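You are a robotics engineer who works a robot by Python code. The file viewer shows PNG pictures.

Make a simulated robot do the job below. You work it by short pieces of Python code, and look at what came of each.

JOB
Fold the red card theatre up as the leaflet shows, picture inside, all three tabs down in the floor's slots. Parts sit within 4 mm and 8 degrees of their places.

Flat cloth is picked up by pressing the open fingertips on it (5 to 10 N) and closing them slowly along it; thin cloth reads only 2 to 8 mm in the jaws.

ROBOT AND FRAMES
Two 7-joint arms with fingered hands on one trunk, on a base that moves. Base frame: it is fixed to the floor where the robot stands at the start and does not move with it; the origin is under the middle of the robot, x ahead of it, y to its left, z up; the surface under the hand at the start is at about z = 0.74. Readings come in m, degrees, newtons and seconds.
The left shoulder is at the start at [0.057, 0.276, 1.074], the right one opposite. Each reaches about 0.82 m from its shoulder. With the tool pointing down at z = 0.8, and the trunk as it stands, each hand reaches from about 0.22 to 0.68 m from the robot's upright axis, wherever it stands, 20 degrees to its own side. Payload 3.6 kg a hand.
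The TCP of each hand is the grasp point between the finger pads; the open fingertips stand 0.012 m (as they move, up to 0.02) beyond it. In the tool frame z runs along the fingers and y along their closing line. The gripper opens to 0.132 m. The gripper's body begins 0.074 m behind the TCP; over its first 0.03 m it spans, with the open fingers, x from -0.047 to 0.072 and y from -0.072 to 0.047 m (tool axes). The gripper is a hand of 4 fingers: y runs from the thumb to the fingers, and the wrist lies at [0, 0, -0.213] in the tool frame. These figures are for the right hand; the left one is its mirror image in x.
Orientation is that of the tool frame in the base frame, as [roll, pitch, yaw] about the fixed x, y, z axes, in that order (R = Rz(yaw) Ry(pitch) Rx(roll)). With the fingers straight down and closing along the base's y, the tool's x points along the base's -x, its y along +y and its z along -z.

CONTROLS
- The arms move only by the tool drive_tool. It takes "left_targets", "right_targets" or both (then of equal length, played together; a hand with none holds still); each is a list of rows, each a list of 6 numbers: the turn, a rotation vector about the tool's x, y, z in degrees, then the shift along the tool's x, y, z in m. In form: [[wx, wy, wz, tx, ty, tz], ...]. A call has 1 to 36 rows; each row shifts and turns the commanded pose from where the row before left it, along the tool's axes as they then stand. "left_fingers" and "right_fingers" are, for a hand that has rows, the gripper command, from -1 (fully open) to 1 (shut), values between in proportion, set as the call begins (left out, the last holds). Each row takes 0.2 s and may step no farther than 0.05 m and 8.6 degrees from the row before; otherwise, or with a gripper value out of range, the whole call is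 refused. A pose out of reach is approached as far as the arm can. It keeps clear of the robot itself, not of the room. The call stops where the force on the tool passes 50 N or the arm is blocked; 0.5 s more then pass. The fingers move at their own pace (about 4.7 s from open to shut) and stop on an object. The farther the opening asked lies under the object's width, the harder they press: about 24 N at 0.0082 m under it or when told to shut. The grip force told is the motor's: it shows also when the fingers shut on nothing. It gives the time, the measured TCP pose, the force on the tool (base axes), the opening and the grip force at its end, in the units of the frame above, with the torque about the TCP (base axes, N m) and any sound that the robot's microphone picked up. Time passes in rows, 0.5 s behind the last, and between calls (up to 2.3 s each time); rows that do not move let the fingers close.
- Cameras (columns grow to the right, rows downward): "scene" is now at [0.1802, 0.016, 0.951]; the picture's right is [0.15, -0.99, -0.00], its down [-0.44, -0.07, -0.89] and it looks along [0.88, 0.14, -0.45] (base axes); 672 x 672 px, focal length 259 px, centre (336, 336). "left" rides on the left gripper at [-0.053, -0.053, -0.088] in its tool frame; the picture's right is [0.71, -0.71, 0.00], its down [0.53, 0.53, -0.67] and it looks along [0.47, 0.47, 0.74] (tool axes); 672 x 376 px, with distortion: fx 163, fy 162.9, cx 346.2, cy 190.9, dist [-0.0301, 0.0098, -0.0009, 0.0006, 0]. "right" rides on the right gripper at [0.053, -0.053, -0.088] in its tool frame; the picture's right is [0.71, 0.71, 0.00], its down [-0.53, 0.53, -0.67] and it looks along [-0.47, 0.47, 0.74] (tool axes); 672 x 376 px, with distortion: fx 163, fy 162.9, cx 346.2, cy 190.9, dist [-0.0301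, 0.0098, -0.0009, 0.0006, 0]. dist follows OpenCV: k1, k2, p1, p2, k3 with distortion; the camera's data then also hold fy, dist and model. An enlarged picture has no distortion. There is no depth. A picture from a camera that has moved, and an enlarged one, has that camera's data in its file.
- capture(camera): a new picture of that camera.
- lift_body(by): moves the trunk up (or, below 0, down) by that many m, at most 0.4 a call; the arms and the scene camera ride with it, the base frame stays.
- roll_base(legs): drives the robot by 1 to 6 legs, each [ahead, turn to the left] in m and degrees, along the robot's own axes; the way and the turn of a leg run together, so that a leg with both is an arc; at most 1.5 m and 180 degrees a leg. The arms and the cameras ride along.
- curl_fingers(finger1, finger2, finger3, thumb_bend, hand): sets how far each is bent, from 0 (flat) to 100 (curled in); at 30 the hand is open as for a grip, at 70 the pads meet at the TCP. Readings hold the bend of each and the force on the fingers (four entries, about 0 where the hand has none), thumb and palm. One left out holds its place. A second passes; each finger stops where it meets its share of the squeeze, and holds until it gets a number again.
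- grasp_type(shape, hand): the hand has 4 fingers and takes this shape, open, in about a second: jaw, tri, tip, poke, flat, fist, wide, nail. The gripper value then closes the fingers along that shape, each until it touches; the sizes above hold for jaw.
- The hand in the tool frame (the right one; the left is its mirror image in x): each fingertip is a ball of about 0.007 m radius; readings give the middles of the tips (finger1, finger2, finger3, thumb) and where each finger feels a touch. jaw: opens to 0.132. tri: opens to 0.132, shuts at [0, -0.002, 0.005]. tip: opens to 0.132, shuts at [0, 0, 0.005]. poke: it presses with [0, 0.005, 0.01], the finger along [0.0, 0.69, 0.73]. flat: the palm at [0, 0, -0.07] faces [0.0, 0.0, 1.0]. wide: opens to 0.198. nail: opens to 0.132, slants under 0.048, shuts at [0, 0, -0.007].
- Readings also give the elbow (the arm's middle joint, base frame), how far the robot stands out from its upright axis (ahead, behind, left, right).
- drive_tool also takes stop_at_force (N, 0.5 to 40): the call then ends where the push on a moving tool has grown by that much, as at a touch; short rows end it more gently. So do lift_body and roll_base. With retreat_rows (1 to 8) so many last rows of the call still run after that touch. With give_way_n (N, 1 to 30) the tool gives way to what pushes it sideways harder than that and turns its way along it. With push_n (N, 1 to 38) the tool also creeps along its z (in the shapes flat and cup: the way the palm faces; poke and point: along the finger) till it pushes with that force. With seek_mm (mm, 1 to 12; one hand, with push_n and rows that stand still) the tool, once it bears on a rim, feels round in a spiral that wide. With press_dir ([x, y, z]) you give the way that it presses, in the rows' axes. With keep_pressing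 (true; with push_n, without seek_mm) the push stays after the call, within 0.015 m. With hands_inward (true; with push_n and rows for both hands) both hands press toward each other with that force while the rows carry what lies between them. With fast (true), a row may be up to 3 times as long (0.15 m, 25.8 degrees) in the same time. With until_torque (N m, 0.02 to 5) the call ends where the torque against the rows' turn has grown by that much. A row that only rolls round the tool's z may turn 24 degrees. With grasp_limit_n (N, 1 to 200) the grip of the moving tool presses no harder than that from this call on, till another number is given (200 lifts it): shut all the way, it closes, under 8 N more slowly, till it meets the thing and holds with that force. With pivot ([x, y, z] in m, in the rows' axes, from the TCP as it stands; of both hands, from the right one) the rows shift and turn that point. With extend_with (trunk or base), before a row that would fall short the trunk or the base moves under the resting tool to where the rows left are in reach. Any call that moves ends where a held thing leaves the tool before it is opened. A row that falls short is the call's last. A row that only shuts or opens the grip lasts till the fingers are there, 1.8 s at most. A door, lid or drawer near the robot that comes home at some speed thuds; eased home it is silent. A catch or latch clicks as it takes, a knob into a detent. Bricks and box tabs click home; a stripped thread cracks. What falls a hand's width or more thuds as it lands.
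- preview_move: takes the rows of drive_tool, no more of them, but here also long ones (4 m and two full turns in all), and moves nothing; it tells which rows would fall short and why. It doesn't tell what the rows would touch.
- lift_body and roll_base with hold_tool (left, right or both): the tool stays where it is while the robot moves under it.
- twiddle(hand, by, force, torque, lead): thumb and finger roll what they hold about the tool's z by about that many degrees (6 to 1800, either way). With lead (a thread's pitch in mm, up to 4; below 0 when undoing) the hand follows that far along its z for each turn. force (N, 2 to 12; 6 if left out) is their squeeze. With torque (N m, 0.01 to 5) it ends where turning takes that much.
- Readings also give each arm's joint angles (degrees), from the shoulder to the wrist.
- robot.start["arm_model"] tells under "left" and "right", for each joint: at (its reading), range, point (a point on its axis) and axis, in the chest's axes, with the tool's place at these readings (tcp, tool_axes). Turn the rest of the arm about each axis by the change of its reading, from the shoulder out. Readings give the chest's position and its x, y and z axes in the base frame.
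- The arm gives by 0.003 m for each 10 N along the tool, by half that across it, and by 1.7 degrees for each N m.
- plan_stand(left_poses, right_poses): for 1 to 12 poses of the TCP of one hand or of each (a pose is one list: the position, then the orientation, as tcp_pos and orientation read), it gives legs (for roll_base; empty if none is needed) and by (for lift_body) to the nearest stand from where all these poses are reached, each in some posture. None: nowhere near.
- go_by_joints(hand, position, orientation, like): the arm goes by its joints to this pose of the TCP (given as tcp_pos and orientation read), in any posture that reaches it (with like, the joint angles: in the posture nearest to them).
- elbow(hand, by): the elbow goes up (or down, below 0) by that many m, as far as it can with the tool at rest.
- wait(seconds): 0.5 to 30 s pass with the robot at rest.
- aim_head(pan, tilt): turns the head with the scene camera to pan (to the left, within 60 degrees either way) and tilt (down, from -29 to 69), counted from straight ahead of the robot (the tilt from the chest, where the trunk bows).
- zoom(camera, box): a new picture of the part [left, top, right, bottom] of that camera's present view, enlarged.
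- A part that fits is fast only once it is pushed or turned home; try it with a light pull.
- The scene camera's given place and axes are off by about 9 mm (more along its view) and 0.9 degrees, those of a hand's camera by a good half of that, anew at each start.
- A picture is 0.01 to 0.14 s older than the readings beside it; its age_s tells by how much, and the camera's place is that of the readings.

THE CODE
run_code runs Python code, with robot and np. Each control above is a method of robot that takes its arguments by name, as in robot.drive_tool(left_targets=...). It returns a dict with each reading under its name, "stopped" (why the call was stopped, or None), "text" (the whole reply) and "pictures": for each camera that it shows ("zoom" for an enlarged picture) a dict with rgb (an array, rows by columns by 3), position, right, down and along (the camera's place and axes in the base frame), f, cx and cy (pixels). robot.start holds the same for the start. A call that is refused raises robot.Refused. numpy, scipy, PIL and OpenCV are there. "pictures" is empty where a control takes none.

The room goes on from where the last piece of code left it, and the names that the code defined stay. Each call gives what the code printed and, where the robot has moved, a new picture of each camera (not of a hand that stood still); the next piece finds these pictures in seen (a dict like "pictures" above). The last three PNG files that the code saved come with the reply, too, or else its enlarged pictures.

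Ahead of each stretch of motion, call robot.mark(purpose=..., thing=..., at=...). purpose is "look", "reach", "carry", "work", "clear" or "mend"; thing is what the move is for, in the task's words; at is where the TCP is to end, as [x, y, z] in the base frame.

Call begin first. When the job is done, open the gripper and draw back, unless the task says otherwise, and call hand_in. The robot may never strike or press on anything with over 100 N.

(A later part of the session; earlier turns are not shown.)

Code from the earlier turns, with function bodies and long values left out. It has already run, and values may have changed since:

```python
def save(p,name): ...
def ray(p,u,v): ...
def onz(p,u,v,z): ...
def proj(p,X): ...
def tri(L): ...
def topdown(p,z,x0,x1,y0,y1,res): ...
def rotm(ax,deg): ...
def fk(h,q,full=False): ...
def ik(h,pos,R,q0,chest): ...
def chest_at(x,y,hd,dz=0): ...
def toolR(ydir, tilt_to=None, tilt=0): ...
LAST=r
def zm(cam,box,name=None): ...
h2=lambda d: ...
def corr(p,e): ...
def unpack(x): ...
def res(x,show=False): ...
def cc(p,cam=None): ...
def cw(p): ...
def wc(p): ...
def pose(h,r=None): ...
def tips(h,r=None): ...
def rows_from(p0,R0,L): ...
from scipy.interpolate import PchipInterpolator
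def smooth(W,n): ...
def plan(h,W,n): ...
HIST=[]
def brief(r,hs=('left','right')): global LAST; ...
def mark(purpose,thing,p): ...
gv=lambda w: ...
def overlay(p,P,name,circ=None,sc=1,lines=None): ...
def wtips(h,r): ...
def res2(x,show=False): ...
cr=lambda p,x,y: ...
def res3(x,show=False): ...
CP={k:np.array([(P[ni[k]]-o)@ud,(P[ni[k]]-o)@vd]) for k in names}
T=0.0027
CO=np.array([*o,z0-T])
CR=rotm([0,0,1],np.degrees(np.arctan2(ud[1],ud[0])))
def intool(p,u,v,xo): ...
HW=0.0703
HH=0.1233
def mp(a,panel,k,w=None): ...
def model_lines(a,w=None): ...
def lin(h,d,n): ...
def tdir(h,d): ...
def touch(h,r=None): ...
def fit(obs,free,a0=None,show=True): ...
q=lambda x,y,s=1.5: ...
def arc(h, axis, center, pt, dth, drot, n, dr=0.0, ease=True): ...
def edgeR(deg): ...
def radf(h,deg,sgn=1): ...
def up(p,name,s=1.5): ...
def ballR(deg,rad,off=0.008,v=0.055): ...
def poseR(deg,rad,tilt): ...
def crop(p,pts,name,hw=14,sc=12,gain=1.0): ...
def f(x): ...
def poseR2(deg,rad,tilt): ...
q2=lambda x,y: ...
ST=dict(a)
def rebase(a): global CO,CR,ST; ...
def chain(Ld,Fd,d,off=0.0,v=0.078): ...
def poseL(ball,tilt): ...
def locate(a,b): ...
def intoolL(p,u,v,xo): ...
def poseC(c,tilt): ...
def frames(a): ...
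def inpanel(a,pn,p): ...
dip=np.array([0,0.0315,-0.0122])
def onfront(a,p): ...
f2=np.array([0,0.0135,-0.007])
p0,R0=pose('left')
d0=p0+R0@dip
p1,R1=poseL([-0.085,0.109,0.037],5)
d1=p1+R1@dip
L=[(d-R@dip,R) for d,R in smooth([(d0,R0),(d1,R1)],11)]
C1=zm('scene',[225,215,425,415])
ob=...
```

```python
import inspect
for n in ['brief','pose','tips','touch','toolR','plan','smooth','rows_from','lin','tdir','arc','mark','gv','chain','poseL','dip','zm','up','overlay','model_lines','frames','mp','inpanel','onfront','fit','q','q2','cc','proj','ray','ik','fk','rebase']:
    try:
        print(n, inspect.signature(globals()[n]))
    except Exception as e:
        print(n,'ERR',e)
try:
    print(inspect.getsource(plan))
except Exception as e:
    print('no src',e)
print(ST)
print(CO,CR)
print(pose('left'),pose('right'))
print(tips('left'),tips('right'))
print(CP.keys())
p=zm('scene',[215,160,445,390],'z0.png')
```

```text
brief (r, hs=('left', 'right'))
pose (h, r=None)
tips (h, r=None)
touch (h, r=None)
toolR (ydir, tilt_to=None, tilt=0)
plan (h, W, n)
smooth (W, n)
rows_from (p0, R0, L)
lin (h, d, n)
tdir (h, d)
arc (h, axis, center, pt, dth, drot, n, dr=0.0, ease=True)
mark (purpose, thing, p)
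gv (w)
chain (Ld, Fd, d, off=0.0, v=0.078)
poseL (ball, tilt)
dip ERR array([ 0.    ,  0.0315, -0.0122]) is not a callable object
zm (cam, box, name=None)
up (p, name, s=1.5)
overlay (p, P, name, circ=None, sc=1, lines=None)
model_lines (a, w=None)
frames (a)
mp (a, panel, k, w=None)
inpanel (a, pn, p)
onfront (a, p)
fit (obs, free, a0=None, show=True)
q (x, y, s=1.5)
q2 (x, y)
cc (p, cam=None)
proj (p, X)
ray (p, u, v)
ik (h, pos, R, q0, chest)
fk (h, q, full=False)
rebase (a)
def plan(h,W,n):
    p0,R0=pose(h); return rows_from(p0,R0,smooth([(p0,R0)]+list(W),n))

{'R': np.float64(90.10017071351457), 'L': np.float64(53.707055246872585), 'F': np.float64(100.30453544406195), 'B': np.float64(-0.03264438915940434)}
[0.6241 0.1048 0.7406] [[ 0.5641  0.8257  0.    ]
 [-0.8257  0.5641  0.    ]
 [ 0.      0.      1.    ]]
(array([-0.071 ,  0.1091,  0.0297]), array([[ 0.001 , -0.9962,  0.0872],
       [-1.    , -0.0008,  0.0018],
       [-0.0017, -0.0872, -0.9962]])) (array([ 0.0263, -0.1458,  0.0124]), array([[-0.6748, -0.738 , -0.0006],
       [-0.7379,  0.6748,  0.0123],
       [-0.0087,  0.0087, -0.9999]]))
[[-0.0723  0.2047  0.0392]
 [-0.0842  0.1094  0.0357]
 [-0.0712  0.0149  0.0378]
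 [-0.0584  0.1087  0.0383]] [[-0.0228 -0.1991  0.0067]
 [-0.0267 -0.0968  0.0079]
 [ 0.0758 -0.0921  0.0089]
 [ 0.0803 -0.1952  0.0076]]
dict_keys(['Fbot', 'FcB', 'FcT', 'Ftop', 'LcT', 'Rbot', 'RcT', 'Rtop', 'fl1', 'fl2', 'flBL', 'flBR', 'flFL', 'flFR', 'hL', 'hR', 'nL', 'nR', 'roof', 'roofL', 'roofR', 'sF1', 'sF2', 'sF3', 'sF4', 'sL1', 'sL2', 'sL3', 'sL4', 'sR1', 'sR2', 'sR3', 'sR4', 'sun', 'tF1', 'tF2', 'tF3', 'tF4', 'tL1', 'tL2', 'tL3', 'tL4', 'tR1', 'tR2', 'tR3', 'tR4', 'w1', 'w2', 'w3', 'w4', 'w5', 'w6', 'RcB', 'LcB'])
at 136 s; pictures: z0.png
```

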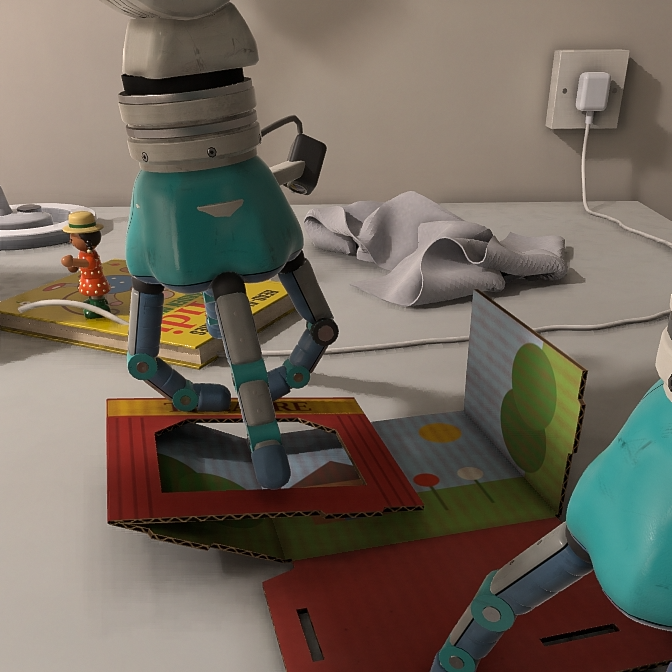

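```python
from PIL import Image
for c in ['scene','left','right']:
    r=robot.capture(camera=c)
    up(r['pictures'][c],f'c_{c}.png',1.5)
for k,v in CP.items(): print(k,v)
```

```text
Fbot [-0.2907  0.0003]
FcB [-0.1503  0.0002]
FcT [-0.1503  0.1228]
Ftop [-0.2907  0.1235]
LcT [-0.0703  0.1233]
Rbot [0.1476 0.0003]
RcT [0.0703 0.1233]
Rtop [0.1476 0.1235]
fl1 [0.0168 0.0493]
fl2 [0.0422 0.0495]
flBL [-0.083  -0.0136]
flBR [ 0.083  -0.0134]
flFL [-0.0831 -0.1039]
flFR [ 0.0829 -0.1039]
hL [-0.0673 -0.0001]
hR [0.0673 0.0001]
nL [-0.0677 -0.0076]
nR [ 0.0674 -0.0071]
roof [-0.0278  0.0837]
roofL [-0.0573  0.0603]
roofR [0.0011 0.0599]
sF1 [ 0.0185 -0.0792]
sF2 [ 0.052  -0.0792]
sF3 [ 0.0522 -0.0833]
sF4 [ 0.0186 -0.0834]
sL1 [-0.0723 -0.0352]
sL2 [-0.068  -0.0354]
sL3 [-0.0682 -0.0674]
sL4 [-0.0724 -0.0673]
sR1 [ 0.0683 -0.0354]
sR2 [ 0.0725 -0.0355]
sR3 [ 0.0723 -0.0673]
sR4 [ 0.0681 -0.0673]
sun [0.0433 0.0988]
tF1 [-0.2703 -0.    ]
tF2 [-0.2686 -0.003 ]
tF3 [-0.2414 -0.0034]
tF4 [-0.24   -0.0005]
tL1 [-0.1341  0.0001]
tL2 [-0.1324 -0.0032]
tL3 [-0.1075 -0.0033]
tL4 [-0.1064  0.0001]
tR1 [0.1056 0.0001]
tR2 [ 0.1073 -0.0029]
tR3 [ 0.1325 -0.0028]
tR4 [0.1341 0.0004]
w1 [-0.2686  0.0209]
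w2 [-0.269   0.0806]
w3 [-0.2499  0.0965]
w4 [-0.1902  0.0961]
w5 [-0.1725  0.081 ]
w6 [-0.1725  0.0207]
RcB [0.0703 0.    ]
LcB [-0.0703  0.    ]
at 136 s; pictures: c_scene.png, c_left.png, c_right.png
```

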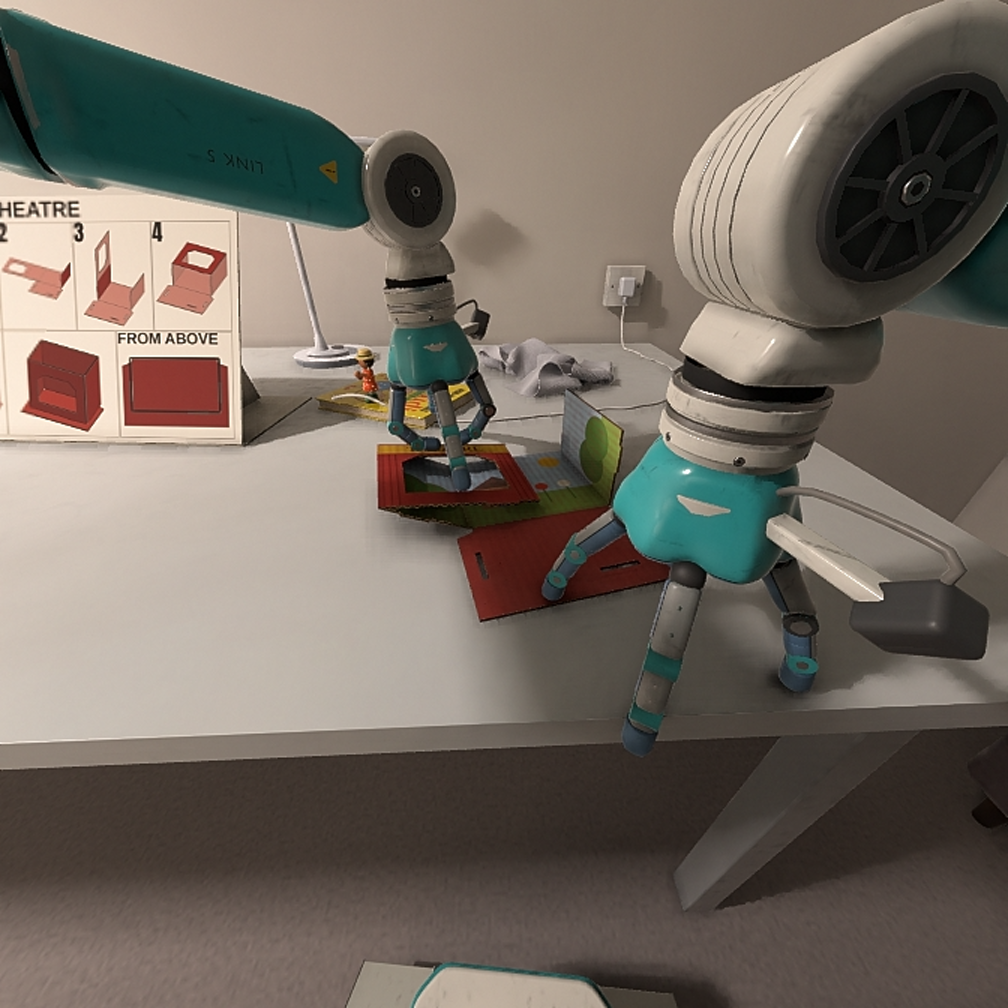

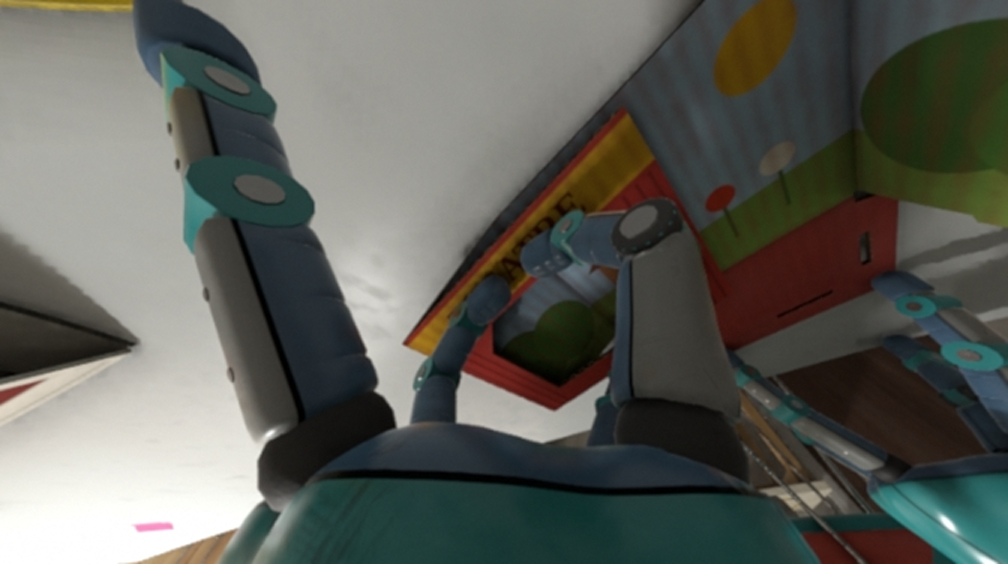

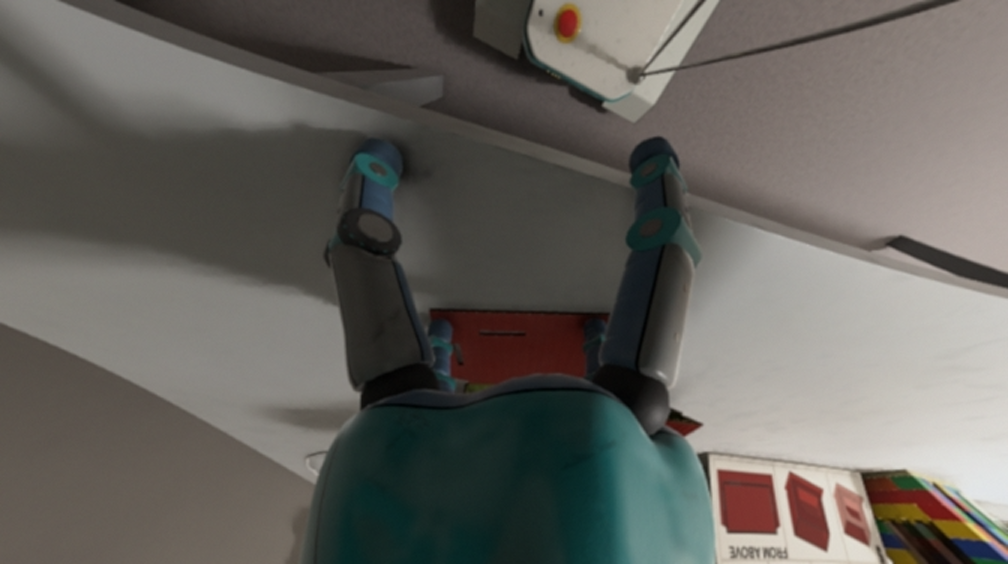

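```python
for r in HIST[-12:]:
    p,R=pose('left',r)
    print(r['time_s'],np.round(p*1000,1),np.round(R[:,2],2),r['left_gripper_width'],np.round(tips('left',r)[[1,3]]*1000,1).tolist(),np.round(CR.T@np.array(r['left_ft_force']),1))
print(f2)
print(LAST['text'])
```

```text
113.3 [ 3.3 58.3 79.5] [ 0.64  0.03 -0.76] 0.0283 [[-17.3, 57.2, 72.0], [15.1, 59.0, 99.0]] [-0.2  1.5  0.5]
114.6 [13.7 60.4 69.3] [ 0.52  0.03 -0.85] 0.0276 [[-7.0, 59.0, 64.2], [28.3, 61.1, 86.7]] [1.  0.5 0.9]
117.1 [-58.6  52.2 104.2] [ 0.8   0.04 -0.6 ] 0.0136 [[-72.2, 51.8, 98.1], [-55.7, 52.1, 119.8]] [-0.8 -0.2  0.1]
119.2 [-51.8  51.7 114.8] [ 0.65  0.03 -0.76] 0.0135 [[-66.4, 51.3, 111.8], [-45.5, 51.6, 129.4]] [-0.3  0.1 -0.6]
121.5 [-52.8  52.6 105.7] [ 0.52  0.02 -0.85] 0.014 [[-67.5, 51.9, 107.4], [-44.4, 52.7, 119.1]] [ 0.6 -0.7  8.3]
123.2 [-53.1  51.8 103.4] [ 0.46  0.02 -0.89] 0.0131 [[-66.3, 50.9, 106.3], [-43.7, 51.9, 116.2]] [ 1.4 -0.1 14.1]
126.0 [-66.4  50.5  83.5] [ 0.27  0.01 -0.96] 0.0141 [[-80.8, 50.3, 86.7], [-54.7, 50.8, 94.1]] [0.4 0.4 2.5]
128.9 [-69.6  93.5  77.8] [ 0.27 -0.   -0.96] 0.0132 [[-84.9, 93.3, 79.5], [-59.0, 94.1, 88.1]] [-0.2 -6.9  1.1]
128.9 [-69.6  93.5  77.8] [ 0.27 -0.   -0.96] 0.0132 [[-84.9, 93.3, 79.5], [-59.0, 94.1, 88.1]] [-0.2 -6.9  1.1]
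130.9 [-72.   93.2  94.4] [ 0.66  0.03 -0.75] 0.0121 [[-86.2, 92.8, 91.8], [-65.5, 92.9, 106.9]] [-1.   1.4  1.7]
132.9 [-66.5 111.1  80.3] [ 0.66  0.02 -0.75] 0.0133 [[-80.8, 110.2, 75.9], [-61.4, 110.9, 94.7]] [-0.3 -0.3  2.4]
135.6 [-71.  109.1  29.7] [ 0.09  0.   -1.  ] 0.0133 [[-84.2, 109.4, 35.7], [-58.4, 108.7, 38.3]] [-0.6 -0.4  1. ]
[ 0.      0.0135 -0.007 ]
time_s: 135.6
left_tcp_pos: [0.6741, 0.225, 0.7703]
left_orientation: [-175.0, 0.1, -145.6]
left_ft_force: [-0.7, 0.3, 1.0]
left_torque: [0.06, 0.03, -0.03]
left_gripper_width: 0.0133
left_finger_force: 0.0
left_shape: nail
left_bend: [5.0, 72.0, 6.0, 60.0]
left_finger forces: [0.1, 1.5, 0.0, 0.1, 0.1, 0.0]
left_fingertips: [[-0.0956, 0.0004, -0.0094], [-0.0003, 0.0126, -0.0071], [0.0942, -0.0004, -0.0082], [0.0004, -0.0133, -0.0074]]
left_touch: [-, [0.0001, 0.0311, -0.0047], -, -]
left_joint angles: [83.3, 32.7, -79.2, 75.0, -92.3, 75.4, -11.8]
left_elbow: [0.4413, 0.4132, 1.0334]
right_tcp_pos: [0.5185, 0.0008, 0.753]
right_orientation: [179.5, 0.5, 171.9]
right_ft_force: [1.5, 3.2, 20.8]
right_still pressing with: 22
right_torque: [0.57, -1.04, -0.24]
right_gripper_width: 0.1309
right_finger_force: 0.2
right_shape: jaw
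right_bend: [30.0, 30.0, 30.0, 31.0]
right_finger forces: [0.0, 9.0, 12.4, 0.0, 0.0, 0.1]
right_fingertips: [[0.0725, 0.0003, 0.0051], [-0.0003, 0.0722, 0.0052], [-0.073, -0.0003, 0.0042], [0.0001, -0.0732, 0.0042]]
right_touch: [-, [0.0008, 0.0755, 0.0095], [-0.077, -0.0015, 0.0098], -]
right_joint angles: [65.6, 33.3, -70.0, 119.9, 68.0, -95.2, 28.8]
right_elbow: [0.5914, -0.2775, 0.9478]
left joints allow a turn about the tool's z of: [160.0, -180.0]
trunk travel left (down, up): [-0.332, 0.343]
robot x, y, heading: [0.177, -0.0068, 14.8]
stands out: [0.641, 0.26, 0.408, 0.427]
chest position: [0.1927, -0.0021, 1.0564]
chest axes: [[0.964, 0.2559, -0.0728], [-0.2566, 0.9665, -0.0002], [0.0703, 0.0189, 0.9973]]
head pan, tilt: [4.0, 32.9]
at 136 s; pictures: none, as the robot has not moved
```

```python
ps=dict(robot.capture(camera='scene')['pictures']['scene']); ps['cam']='scene'
def onplane(p,x,y,w=0.0):
    c=cc(p); d=ray(c,x,y); 
    if isinstance(d,tuple): d=d[1]
    o=np.array(c['position']); t=(CO[2]+w-o[2])/d[2]; return wc(o+t*d)
for n,(x,y,w) in {'doll feet':(370,400,0.01),'book near':(425,430,0),'book left':(318,405,0),'book right':(482,398,0),'leaflet R front':(243,444,0),'leaflet R back':(258,400,0),'cloth L':(482,360,0),'cloth near':(540,398,0)}.items():
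    print(n,np.round(onplane(ps,x/1.5,y/1.5,w)*1000))
```

```text
doll feet [-158.  359.   10.]
book near [-85. 239.   0.]
book left [-241.  388.    0.]
book right [ 21. 350.   0.]
leaflet R front [-317.  257.    0.]
leaflet R back [-340.  441.    0.]
cloth L [ 77. 601.   0.]
cloth near [114. 323.   0.]
at 136 s; pictures: none, as the robot has not moved
```

```python
W=[]
for (Ld,Fd,d,tl,off) in [(33,143,57,16,0.008),(40,125,55,28,0.008),(46,106,53,39,0.008),(50,88,52,45,0.008),(50,85,46,44,0.016)]:
    b=chain(Ld,Fd,d/1000,off,0.110); W.append(poseL(b,tl)); print(np.round(b*1000,1))
W.append((np.array([-0.135,0.125,0.100]),toolR(186,180,22)))
rows=plan('left',W,20)
print(robot.preview_move(left_targets=rows)['text'][:400])
print(np.round(np.abs(np.array(rows)).max(0),4))
```

```text
[-81.1 110.   56.9]
[-80.5 110.   74.7]
[-82.8 110.   90.8]
[-88.4 110.  103.4]
[-100.5  110.   106.5]
every row is in reach
left fingertips at the last pose, as now bent (base frame): [[0.723, 0.35, 0.847], [0.642, 0.298, 0.844], [0.576, 0.228, 0.853], [0.658, 0.279, 0.853]]
[4.656  0.1931 0.9932 0.0029 0.0088 0.0125]
at 136 s; pictures: scene
```

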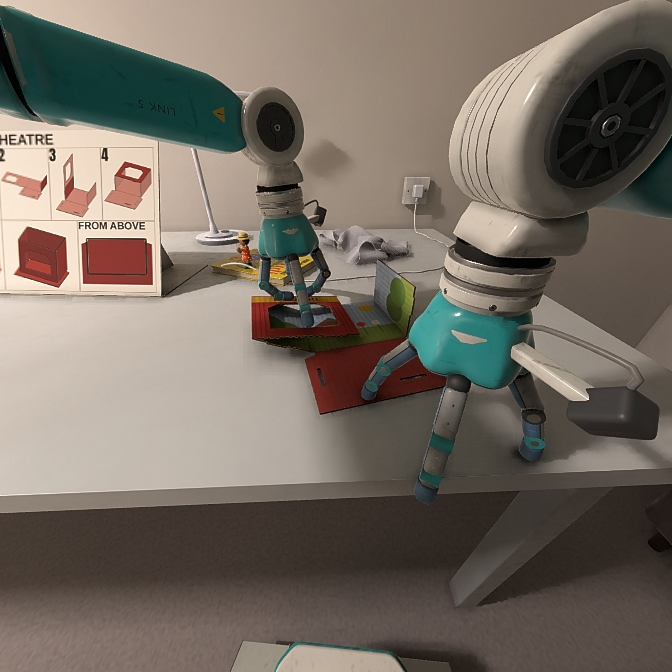

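```python
mark('clear','front of the theatre',W[-1][0])
r=brief(robot.drive_tool(left_targets=rows))
ps=zm('scene',[215,160,445,390]); up(ps,'a.png',1.5)
```

```text
t 139.9 stopped None ["left joints allow a turn about the tool's z of: [160.0, -180.0]"]
  left tcp [-134.3  123.7  100. ] z [ 0.37 -0.   -0.93] F [0.3 0.2 0.6] w 0.0134 0.2 ff [0.0, 0.0, 0.0, 0.0, 0.0, 0.1] q [77.6, 54.8, -69.1, 93.7, -85.9, 66.3, -11.8]
    tips [[-147.1, 218.8, 105.0], [-149.4, 122.4, 100.3], [-128.2, 30.0, 111.4], [-124.7, 124.6, 111.8]]
     {"left joints allow a turn about the tool's z of": [160.0, -180.0]}
  right tcp [  26.7 -145.8   12.7] z [-0.01  0.01 -1.  ] F [ 1.   0.2 22.6] w 0.1309 0.0 ff [0.0, 13.0, 9.6, 0.0, 0.1, 0.0] q [65.5, 33.5, -69.9, 120.1, 68.1, -95.0, 28.4]
    tips [[-22.1, -199.4, 7.3], [-26.8, -97.1, 7.9], [75.8, -91.8, 8.9], [81.0, -194.9, 7.7]]
     {'right_still pressing with': 22, 'right_touch': [None, [-0.0005, 0.0751, 0.0106], [-0.0759, -0.0013, 0.0097], None]}
at 140 s; pictures: scene, left, a.png
```

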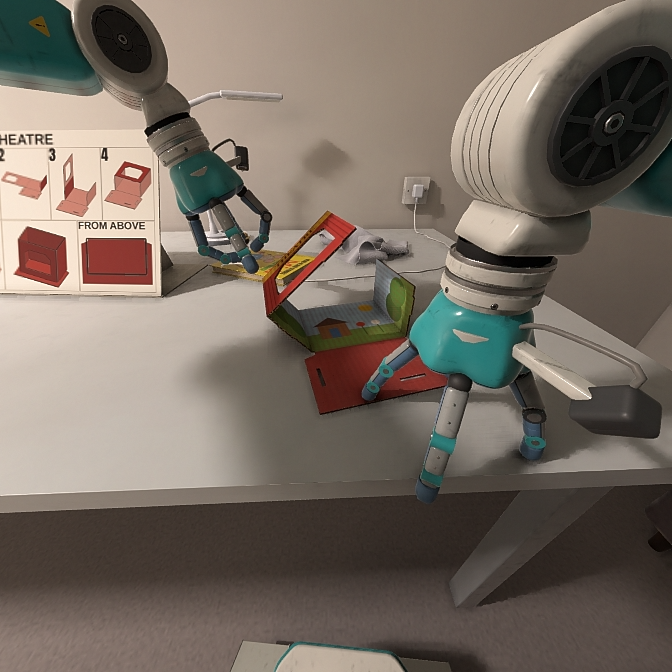

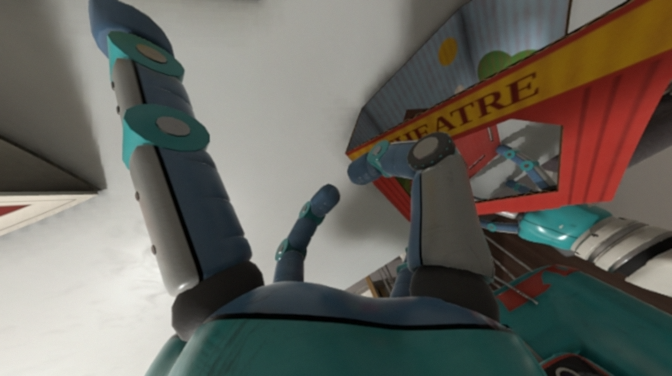

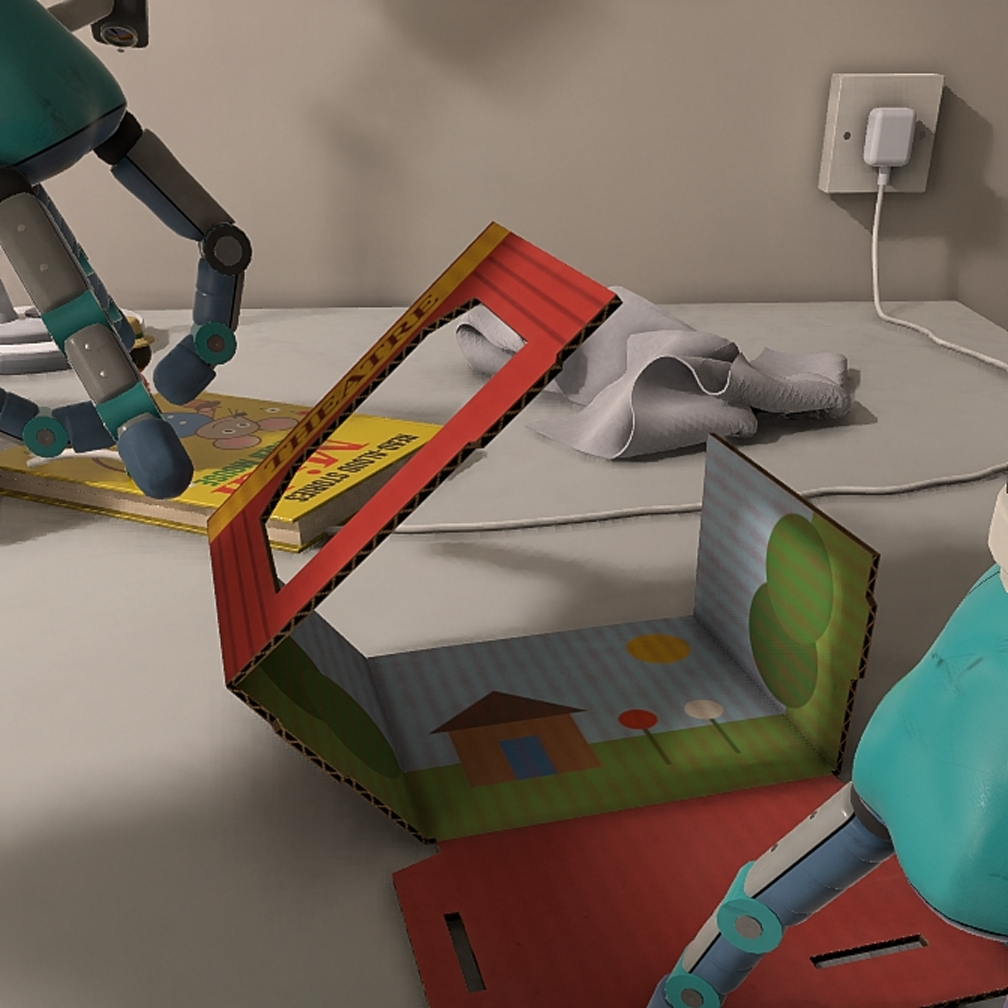

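```python
obs=[(ps,'F','Fbot',0,q(615,294)),(ps,'F','Ftop',0,q(493,221)),(ps,'F','FcB',0,q(226,682)),(ps,'F','FcT',0,q(207,520)),
     (ps,'R','Rtop',T,q(707,433)),(ps,'R','Rbot',T,q(873,556)),(ps,'B','sun',T,q(658,648)),(ps,'B','roof',T,q(496,691)),(ps,'B','fl1',T,q(637,719)),
     (ps,'G','flBL',T,q(392,872)),(ps,'G','sL1',T,q(443,913)),(ps,'G','sL4',T,q(470,991)),(ps,'G','sF1',T,q(810,956)),(ps,'G','sF2',T,q(921,934))]
a=fit(obs,['R','L','F','B','du','dv','yaw'])
overlay(ps,[],'b.png',sc=1.5,lines=model_lines(a))
```

```text
{'R': 90.14, 'L': 51.29, 'F': 87.84, 'B': -0.17, 'du': -0.07, 'dv': 0.04, 'yaw': 0.2} res [0.5, -0.2, -0.2, -0.0, 0.2, 0.9, 0.3, 0.2, 0.9, 1.2, -0.6, 0.6, -0.2, -0.0, -1.3, -0.5, 0.7, -0.1, 0.7, 0.3, 0.6, -0.3, -0.5, 0.2, -0.5, -0.0, -0.6, -0.6]
at 140 s; pictures: b.png
```

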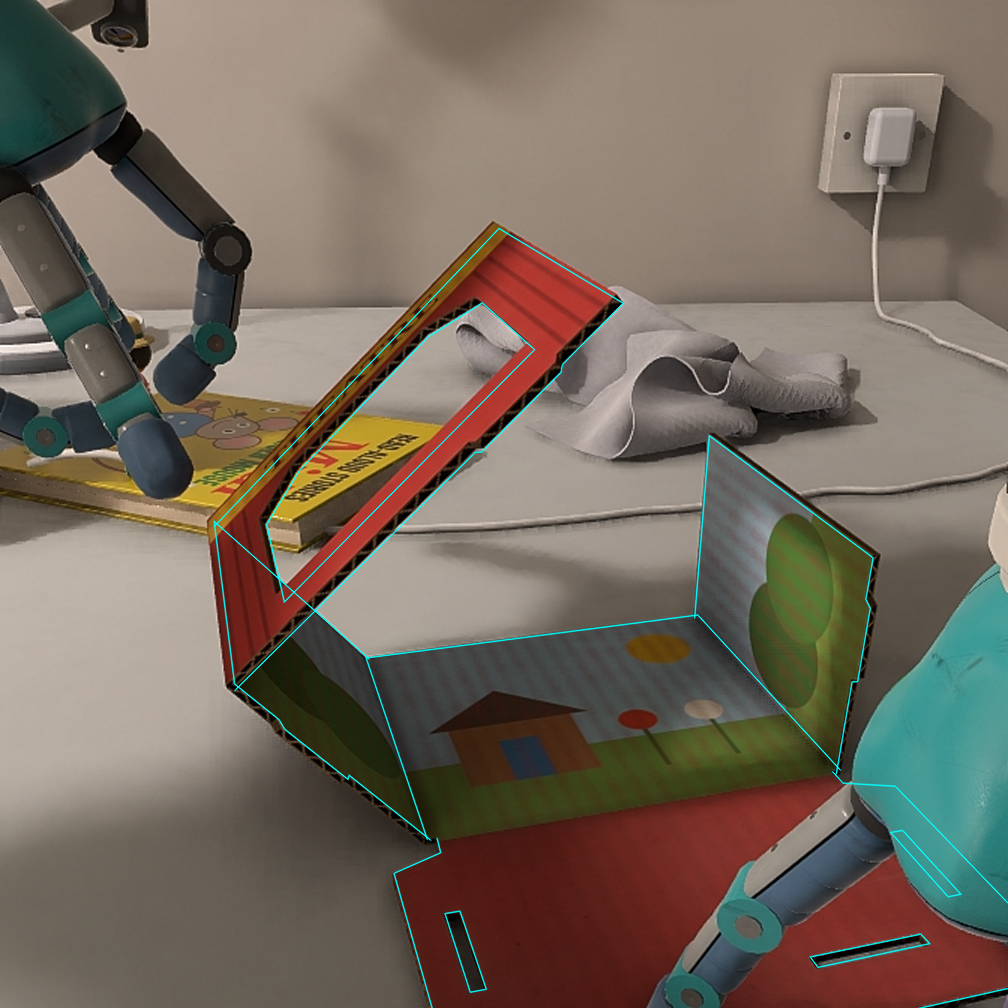

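```python
ST={k:a[k] for k in 'RLFB'}; ST['B']=0
R192=toolR(192)
def tcpL(Ld): 
    t=np.radians(Ld); return np.array([-0.0703-0.080*np.cos(t)-0.0015-0.0257,0.1295,0.00135+0.080*np.sin(t)-0.0227])
W=[(np.array([-0.156,0.129,0.068]),toolR(191,180,5)),(np.array([-0.153,0.1295,0.047]),R192)]
rows1=plan('left',W,7)
L2=[(tcpL(x)+np.array([0,0,max(0,(66-x))*0.0003]),R192) for x in [51,55,60,65,70,74.5,78.5,81.5,83]]
rows2=rows_from(*W[-1],L2)
print(robot.preview_move(left_targets=rows1+rows2)['text'][:300])
print(np.round(np.abs(np.array(rows1+rows2)).max(0),4))
```

```text
every row is in reach
left fingertips at the last pose, as now bent (base frame): [[0.737, 0.337, 0.809], [0.661, 0.277, 0.806], [0.606, 0.199, 0.808], [0.681, 0.258, 0.807]]
[4.4024 0.6647 1.372  0.0025 0.0079 0.0105]
at 140 s; pictures: scene
```

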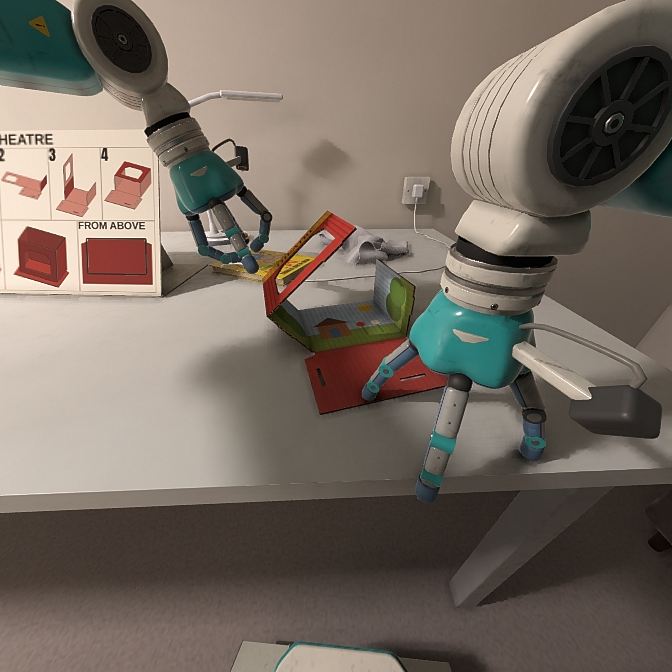

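```python
mark('work','left side wall of the theatre',L2[-1][0])
r=brief(robot.drive_tool(left_targets=rows1+rows2,left_fingers=gv(0.023)))
def pics(box=[215,160,445,390],lbox=None):
    global ps,pl
    ps=zm('scene',box); up(ps,'a.png',1.5)
    if lbox: pl=zm('left',lbox); up(pl,'b.png',1.5)
pics(lbox=[280,80,480,280])
```

```text
t 143.5 stopped None ["left joints allow a turn about the tool's z of: [160.0, -170.0]"]
  left tcp [-106.8  130.7   57.9] z [-0.   -0.01 -1.  ] F [-0.9 -0.7 -0.4] w 0.0215 0.1 ff [0.1, 0.0, 0.3, 0.0, 0.0, 0.0] q [85.6, 36.1, -78.7, 74.0, -90.1, 82.0, -3.8]
    tips [[-127.0, 224.2, 66.8], [-123.9, 127.2, 63.9], [-86.9, 38.6, 66.6], [-89.4, 134.7, 64.6]]
     {"left joints allow a turn about the tool's z of": [160.0, -170.0]}
  right tcp [  26.4 -145.9   12.7] z [-0.    0.01 -1.  ] F [-0.6  1.5 22.6] w 0.1312 0.0 ff [0.0, 9.8, 12.5, 0.1, 0.1, 0.1] q [65.6, 33.4, -69.9, 120.0, 68.1, -95.2, 28.6]
    tips [[-22.6, -199.2, 7.0], [-26.4, -97.2, 9.0], [75.8, -92.1, 9.2], [80.5, -195.2, 7.8]]
     {'right_still pressing with': 22, 'right_touch': [None, [0.0015, 0.0756, 0.0105], [-0.076, -0.0011, 0.0097], None]}
at 144 s; pictures: scene, left, a.png, b.png
```

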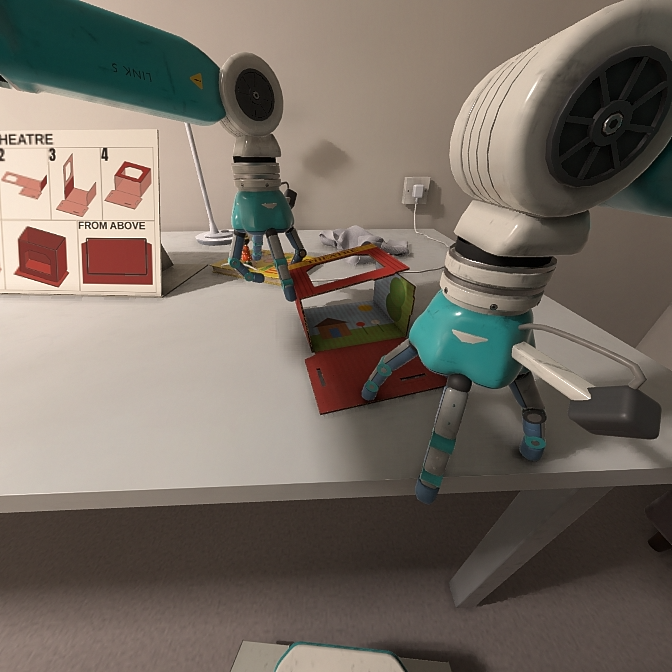

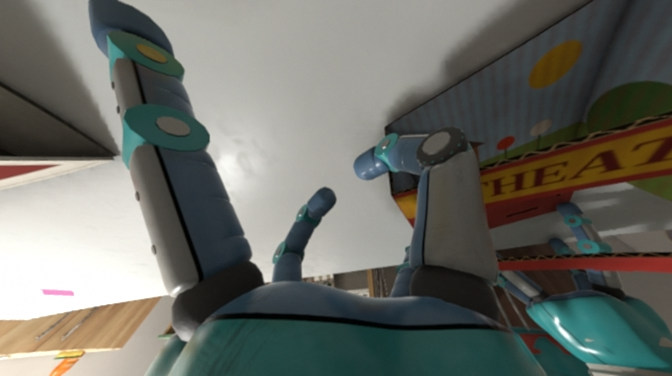

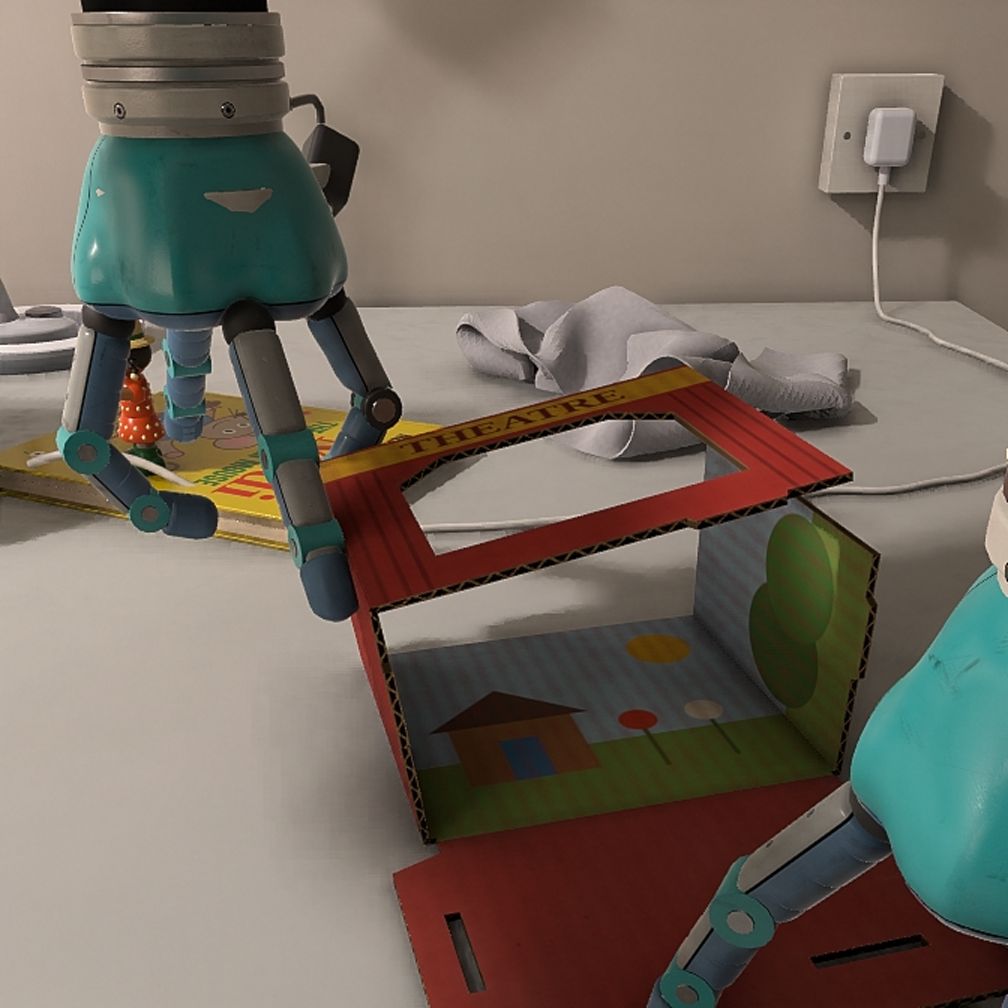

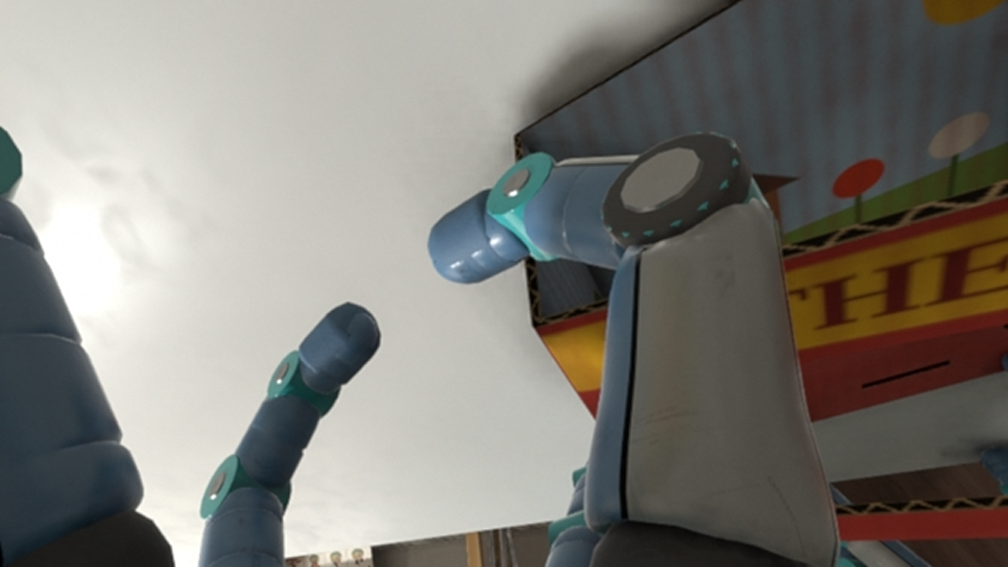

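```python
obs=[(ps,'F','Fbot',0,q(853,473)),(ps,'F','Ftop',0,q(686,365)),(ps,'F','FcB',T,q(379,612)),
     (ps,'R','Rbot',T,q(873,556)),(ps,'B','sun',T,q(658,648)),(ps,'B','roof',T,q(496,691)),(ps,'B','fl1',T,q(637,719)),
     (ps,'G','flBL',T,q(393,873)),(ps,'G','sL1',T,q(444,914)),(ps,'G','sL4',T,q(471,992)),(ps,'G','sF1',T,q(811,957)),(ps,'G','sF2',T,q(922,935))]
a=fit(obs,['R','L','F','B','du','dv','yaw'])
obl=[(pl,'B','LcT',T,q(518,135)),(pl,'F','FcT',T,q(540,319)),(pl,'B','fl1',T,q(858,178)),(pl,'B','fl2',T,q(959,135))]
a2=fit(obl,['L','du','dv'],a)
def thumb(p,R,w=None):
    w=LAST['left_gripper_width'] if w is None else w
    b=np.array([0,-(w/2+0.007),-0.0068]); d=b+np.array([0,-0.018,-0.0062]); pip=np.array([0,-0.053,-0.037])
    return [p+R@x for x in (b,d,pip)]
th=thumb(*pose('left')); print(np.round(np.array(th)*1000,1))
overlay(pl,th,'b.png',circ=0.007,sc=1.5,lines=model_lines(a2))
```

```text
{'R': 89.91, 'L': 83.12, 'F': 87.34, 'B': -0.38, 'du': -0.11, 'dv': -0.09, 'yaw': 0.32} res [1.0, -0.8, 1.1, 0.8, -1.2, 1.9, 0.0, 0.3, -0.3, 0.7, -1.2, 0.2, 0.8, 0.4, 0.5, 0.0, 0.6, -0.5, -0.2, -0.0, -0.3, -0.6, -0.6, -1.2]
{'L': 82.13, 'du': 1.36, 'dv': -2.23} res [2.1, 1.3, -0.3, -1.0, -0.2, -0.5, -1.3, -0.6]
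[[-89.4 134.4  64.7]
 [-71.8 138.1  70.9]
 [-54.9 141.8  94.9]]
at 144 s; pictures: b.png
```

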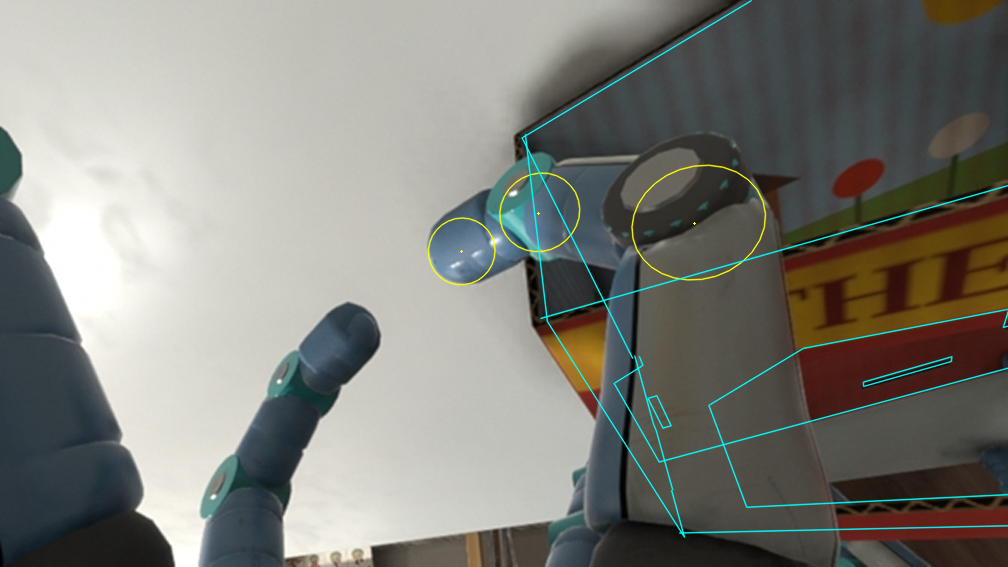

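```python
ST.update({k:a[k] for k in 'RLF'})
RL=0.0068
A_t=np.array([0,-0.0257,-0.0096]); ax_t=np.array([0,-np.cos(np.radians(19)),-np.sin(np.radians(19))])
def tau(B): return float(PchipInterpolator([0,8,18,40,65,95],[0,5,9,5,0,0])(B))
def Lof(B): return float(np.interp(B,[0,25,60,95],[83,83,90,90]))
def tipPose(B,Ld=None,yd=192,dwc=0.0):
    Ld=Lof(B) if Ld is None else Ld
    R=rotm([1,0,0],tau(B))@toolR(yd)
    s=0.0667-RL*np.radians(B-tau(B))+dwc
    aa={'B':B,'L':Ld}
    E=mp(aa,'L',(-HW-s,HH),0.0); e=mp(aa,'L',(-HW-s-0.01,HH),0.0)-E
    out=mp(aa,'L',(-HW-s,HH+0.01),0.0)-E
    n=np.cross(e,R@ax_t); n/=np.linalg.norm(n); n*=np.sign(n@out)
    return E+RL*n-R@A_t,R
for B in [0,5,10,15,20,30,45,60,70,80,85,90]: print(B,np.round(tipPose(B)[0]*1000,1))
p0,R0=pose('left')
Lp=[(p0+(tipPose(0)[0]-p0)*0.4,R192),tipPose(0)]+[tipPose(B) for B in [1.5,3.5,6,8.5,11,13.5,15.5,17]]
rows=rows_from(p0,R0,Lp)
full=rows_from(p0,R0,[tipPose(B) for B in range(0,91,6)])
print(robot.preview_move(left_targets=full)['text'][:300])
```

```text
0 [-106.3  124.6   57.6]
5 [-106.3  119.    68.3]
10 [-106.4  112.3   78.4]
15 [-106.4  104.7   87.9]
20 [-106.5   96.1   96.5]
30 [-105.6   76.5  111.5]
45 [-102.5   43.1  127.5]
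60 [-99.4   7.2 134.9]
70 [-99.3 -16.8 134.8]
80 [-99.2 -40.3 130.7]
85 [-99.1 -51.7 127.2]
90 [-99.  -62.7 122.8]
every row is in reach
left fingertips at the last pose, as now bent (base frame): [[0.582, 0.221, 0.873], [0.503, 0.164, 0.87], [0.45, 0.083, 0.872], [0.529, 0.139, 0.871]]
at 144 s; pictures: scene
```

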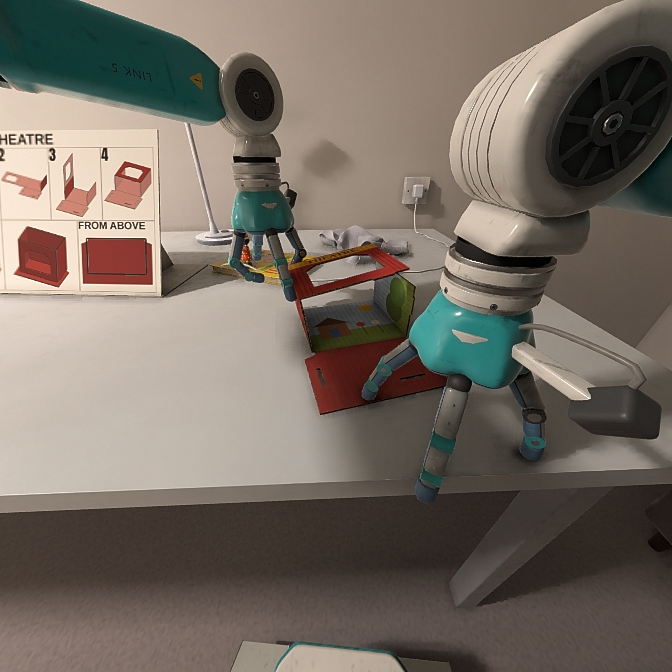

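```python
CMD={'left':(p0+np.array([-0.0003,0.001,0]),R0)}
def run(h,Lp,**kw):
    rows=rows_from(*CMD[h],Lp)
    r=robot.drive_tool(**{h+'_targets':rows},**kw); brief(r)
    CMD[h]=(np.array(Lp[-1][0]),Lp[-1][1]) if r['stopped'] is None else pose(h)
    return r
mark('work','walls of the theatre, tipped up on the floor hinge',tipPose(70)[0])
r=run('left',Lp)
pics(lbox=[280,80,480,280])
```

```text
t 145.9 stopped None ["left joints allow a turn about the tool's z of: [180.0, -160.0]"]
  left tcp [-109.5  101.5   91.8] z [ 0.    0.16 -0.99] F [-0.2  0.8 -0.3] w 0.0219 0.1 ff [0.0, 0.0, 0.2, 0.0, 1.7, 0.1] q [89.2, 41.1, -79.8, 92.0, -97.4, 82.0, 11.5]
    tips [[-130.0, 192.2, 116.1], [-126.6, 97.0, 97.1], [-89.4, 9.6, 84.0], [-92.2, 104.4, 99.2]]
     {'left_touch': [None, None, None, [0.0043, -0.0259, -0.0091]], "left joints allow a turn about the tool's z of": [180.0, -160.0]}
  right tcp [  26.4 -146.    12.5] z [-0.    0.01 -1.  ] F [ 0.4  0.9 22.3] w 0.1308 0.1 ff [0.0, 10.1, 11.9, 0.1, 0.1, 0.1] q [65.6, 33.4, -69.9, 120.1, 68.1, -95.1, 28.5]
    tips [[-22.5, -199.5, 6.9], [-26.6, -97.5, 8.7], [75.6, -92.0, 8.9], [80.6, -195.1, 7.7]]
     {'right_still pressing with': 22, 'right_touch': [None, [0.0003, 0.0757, 0.0101], [-0.077, -0.0008, 0.0098], None]}
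at 146 s; pictures: scene, left, a.png, b.png
```

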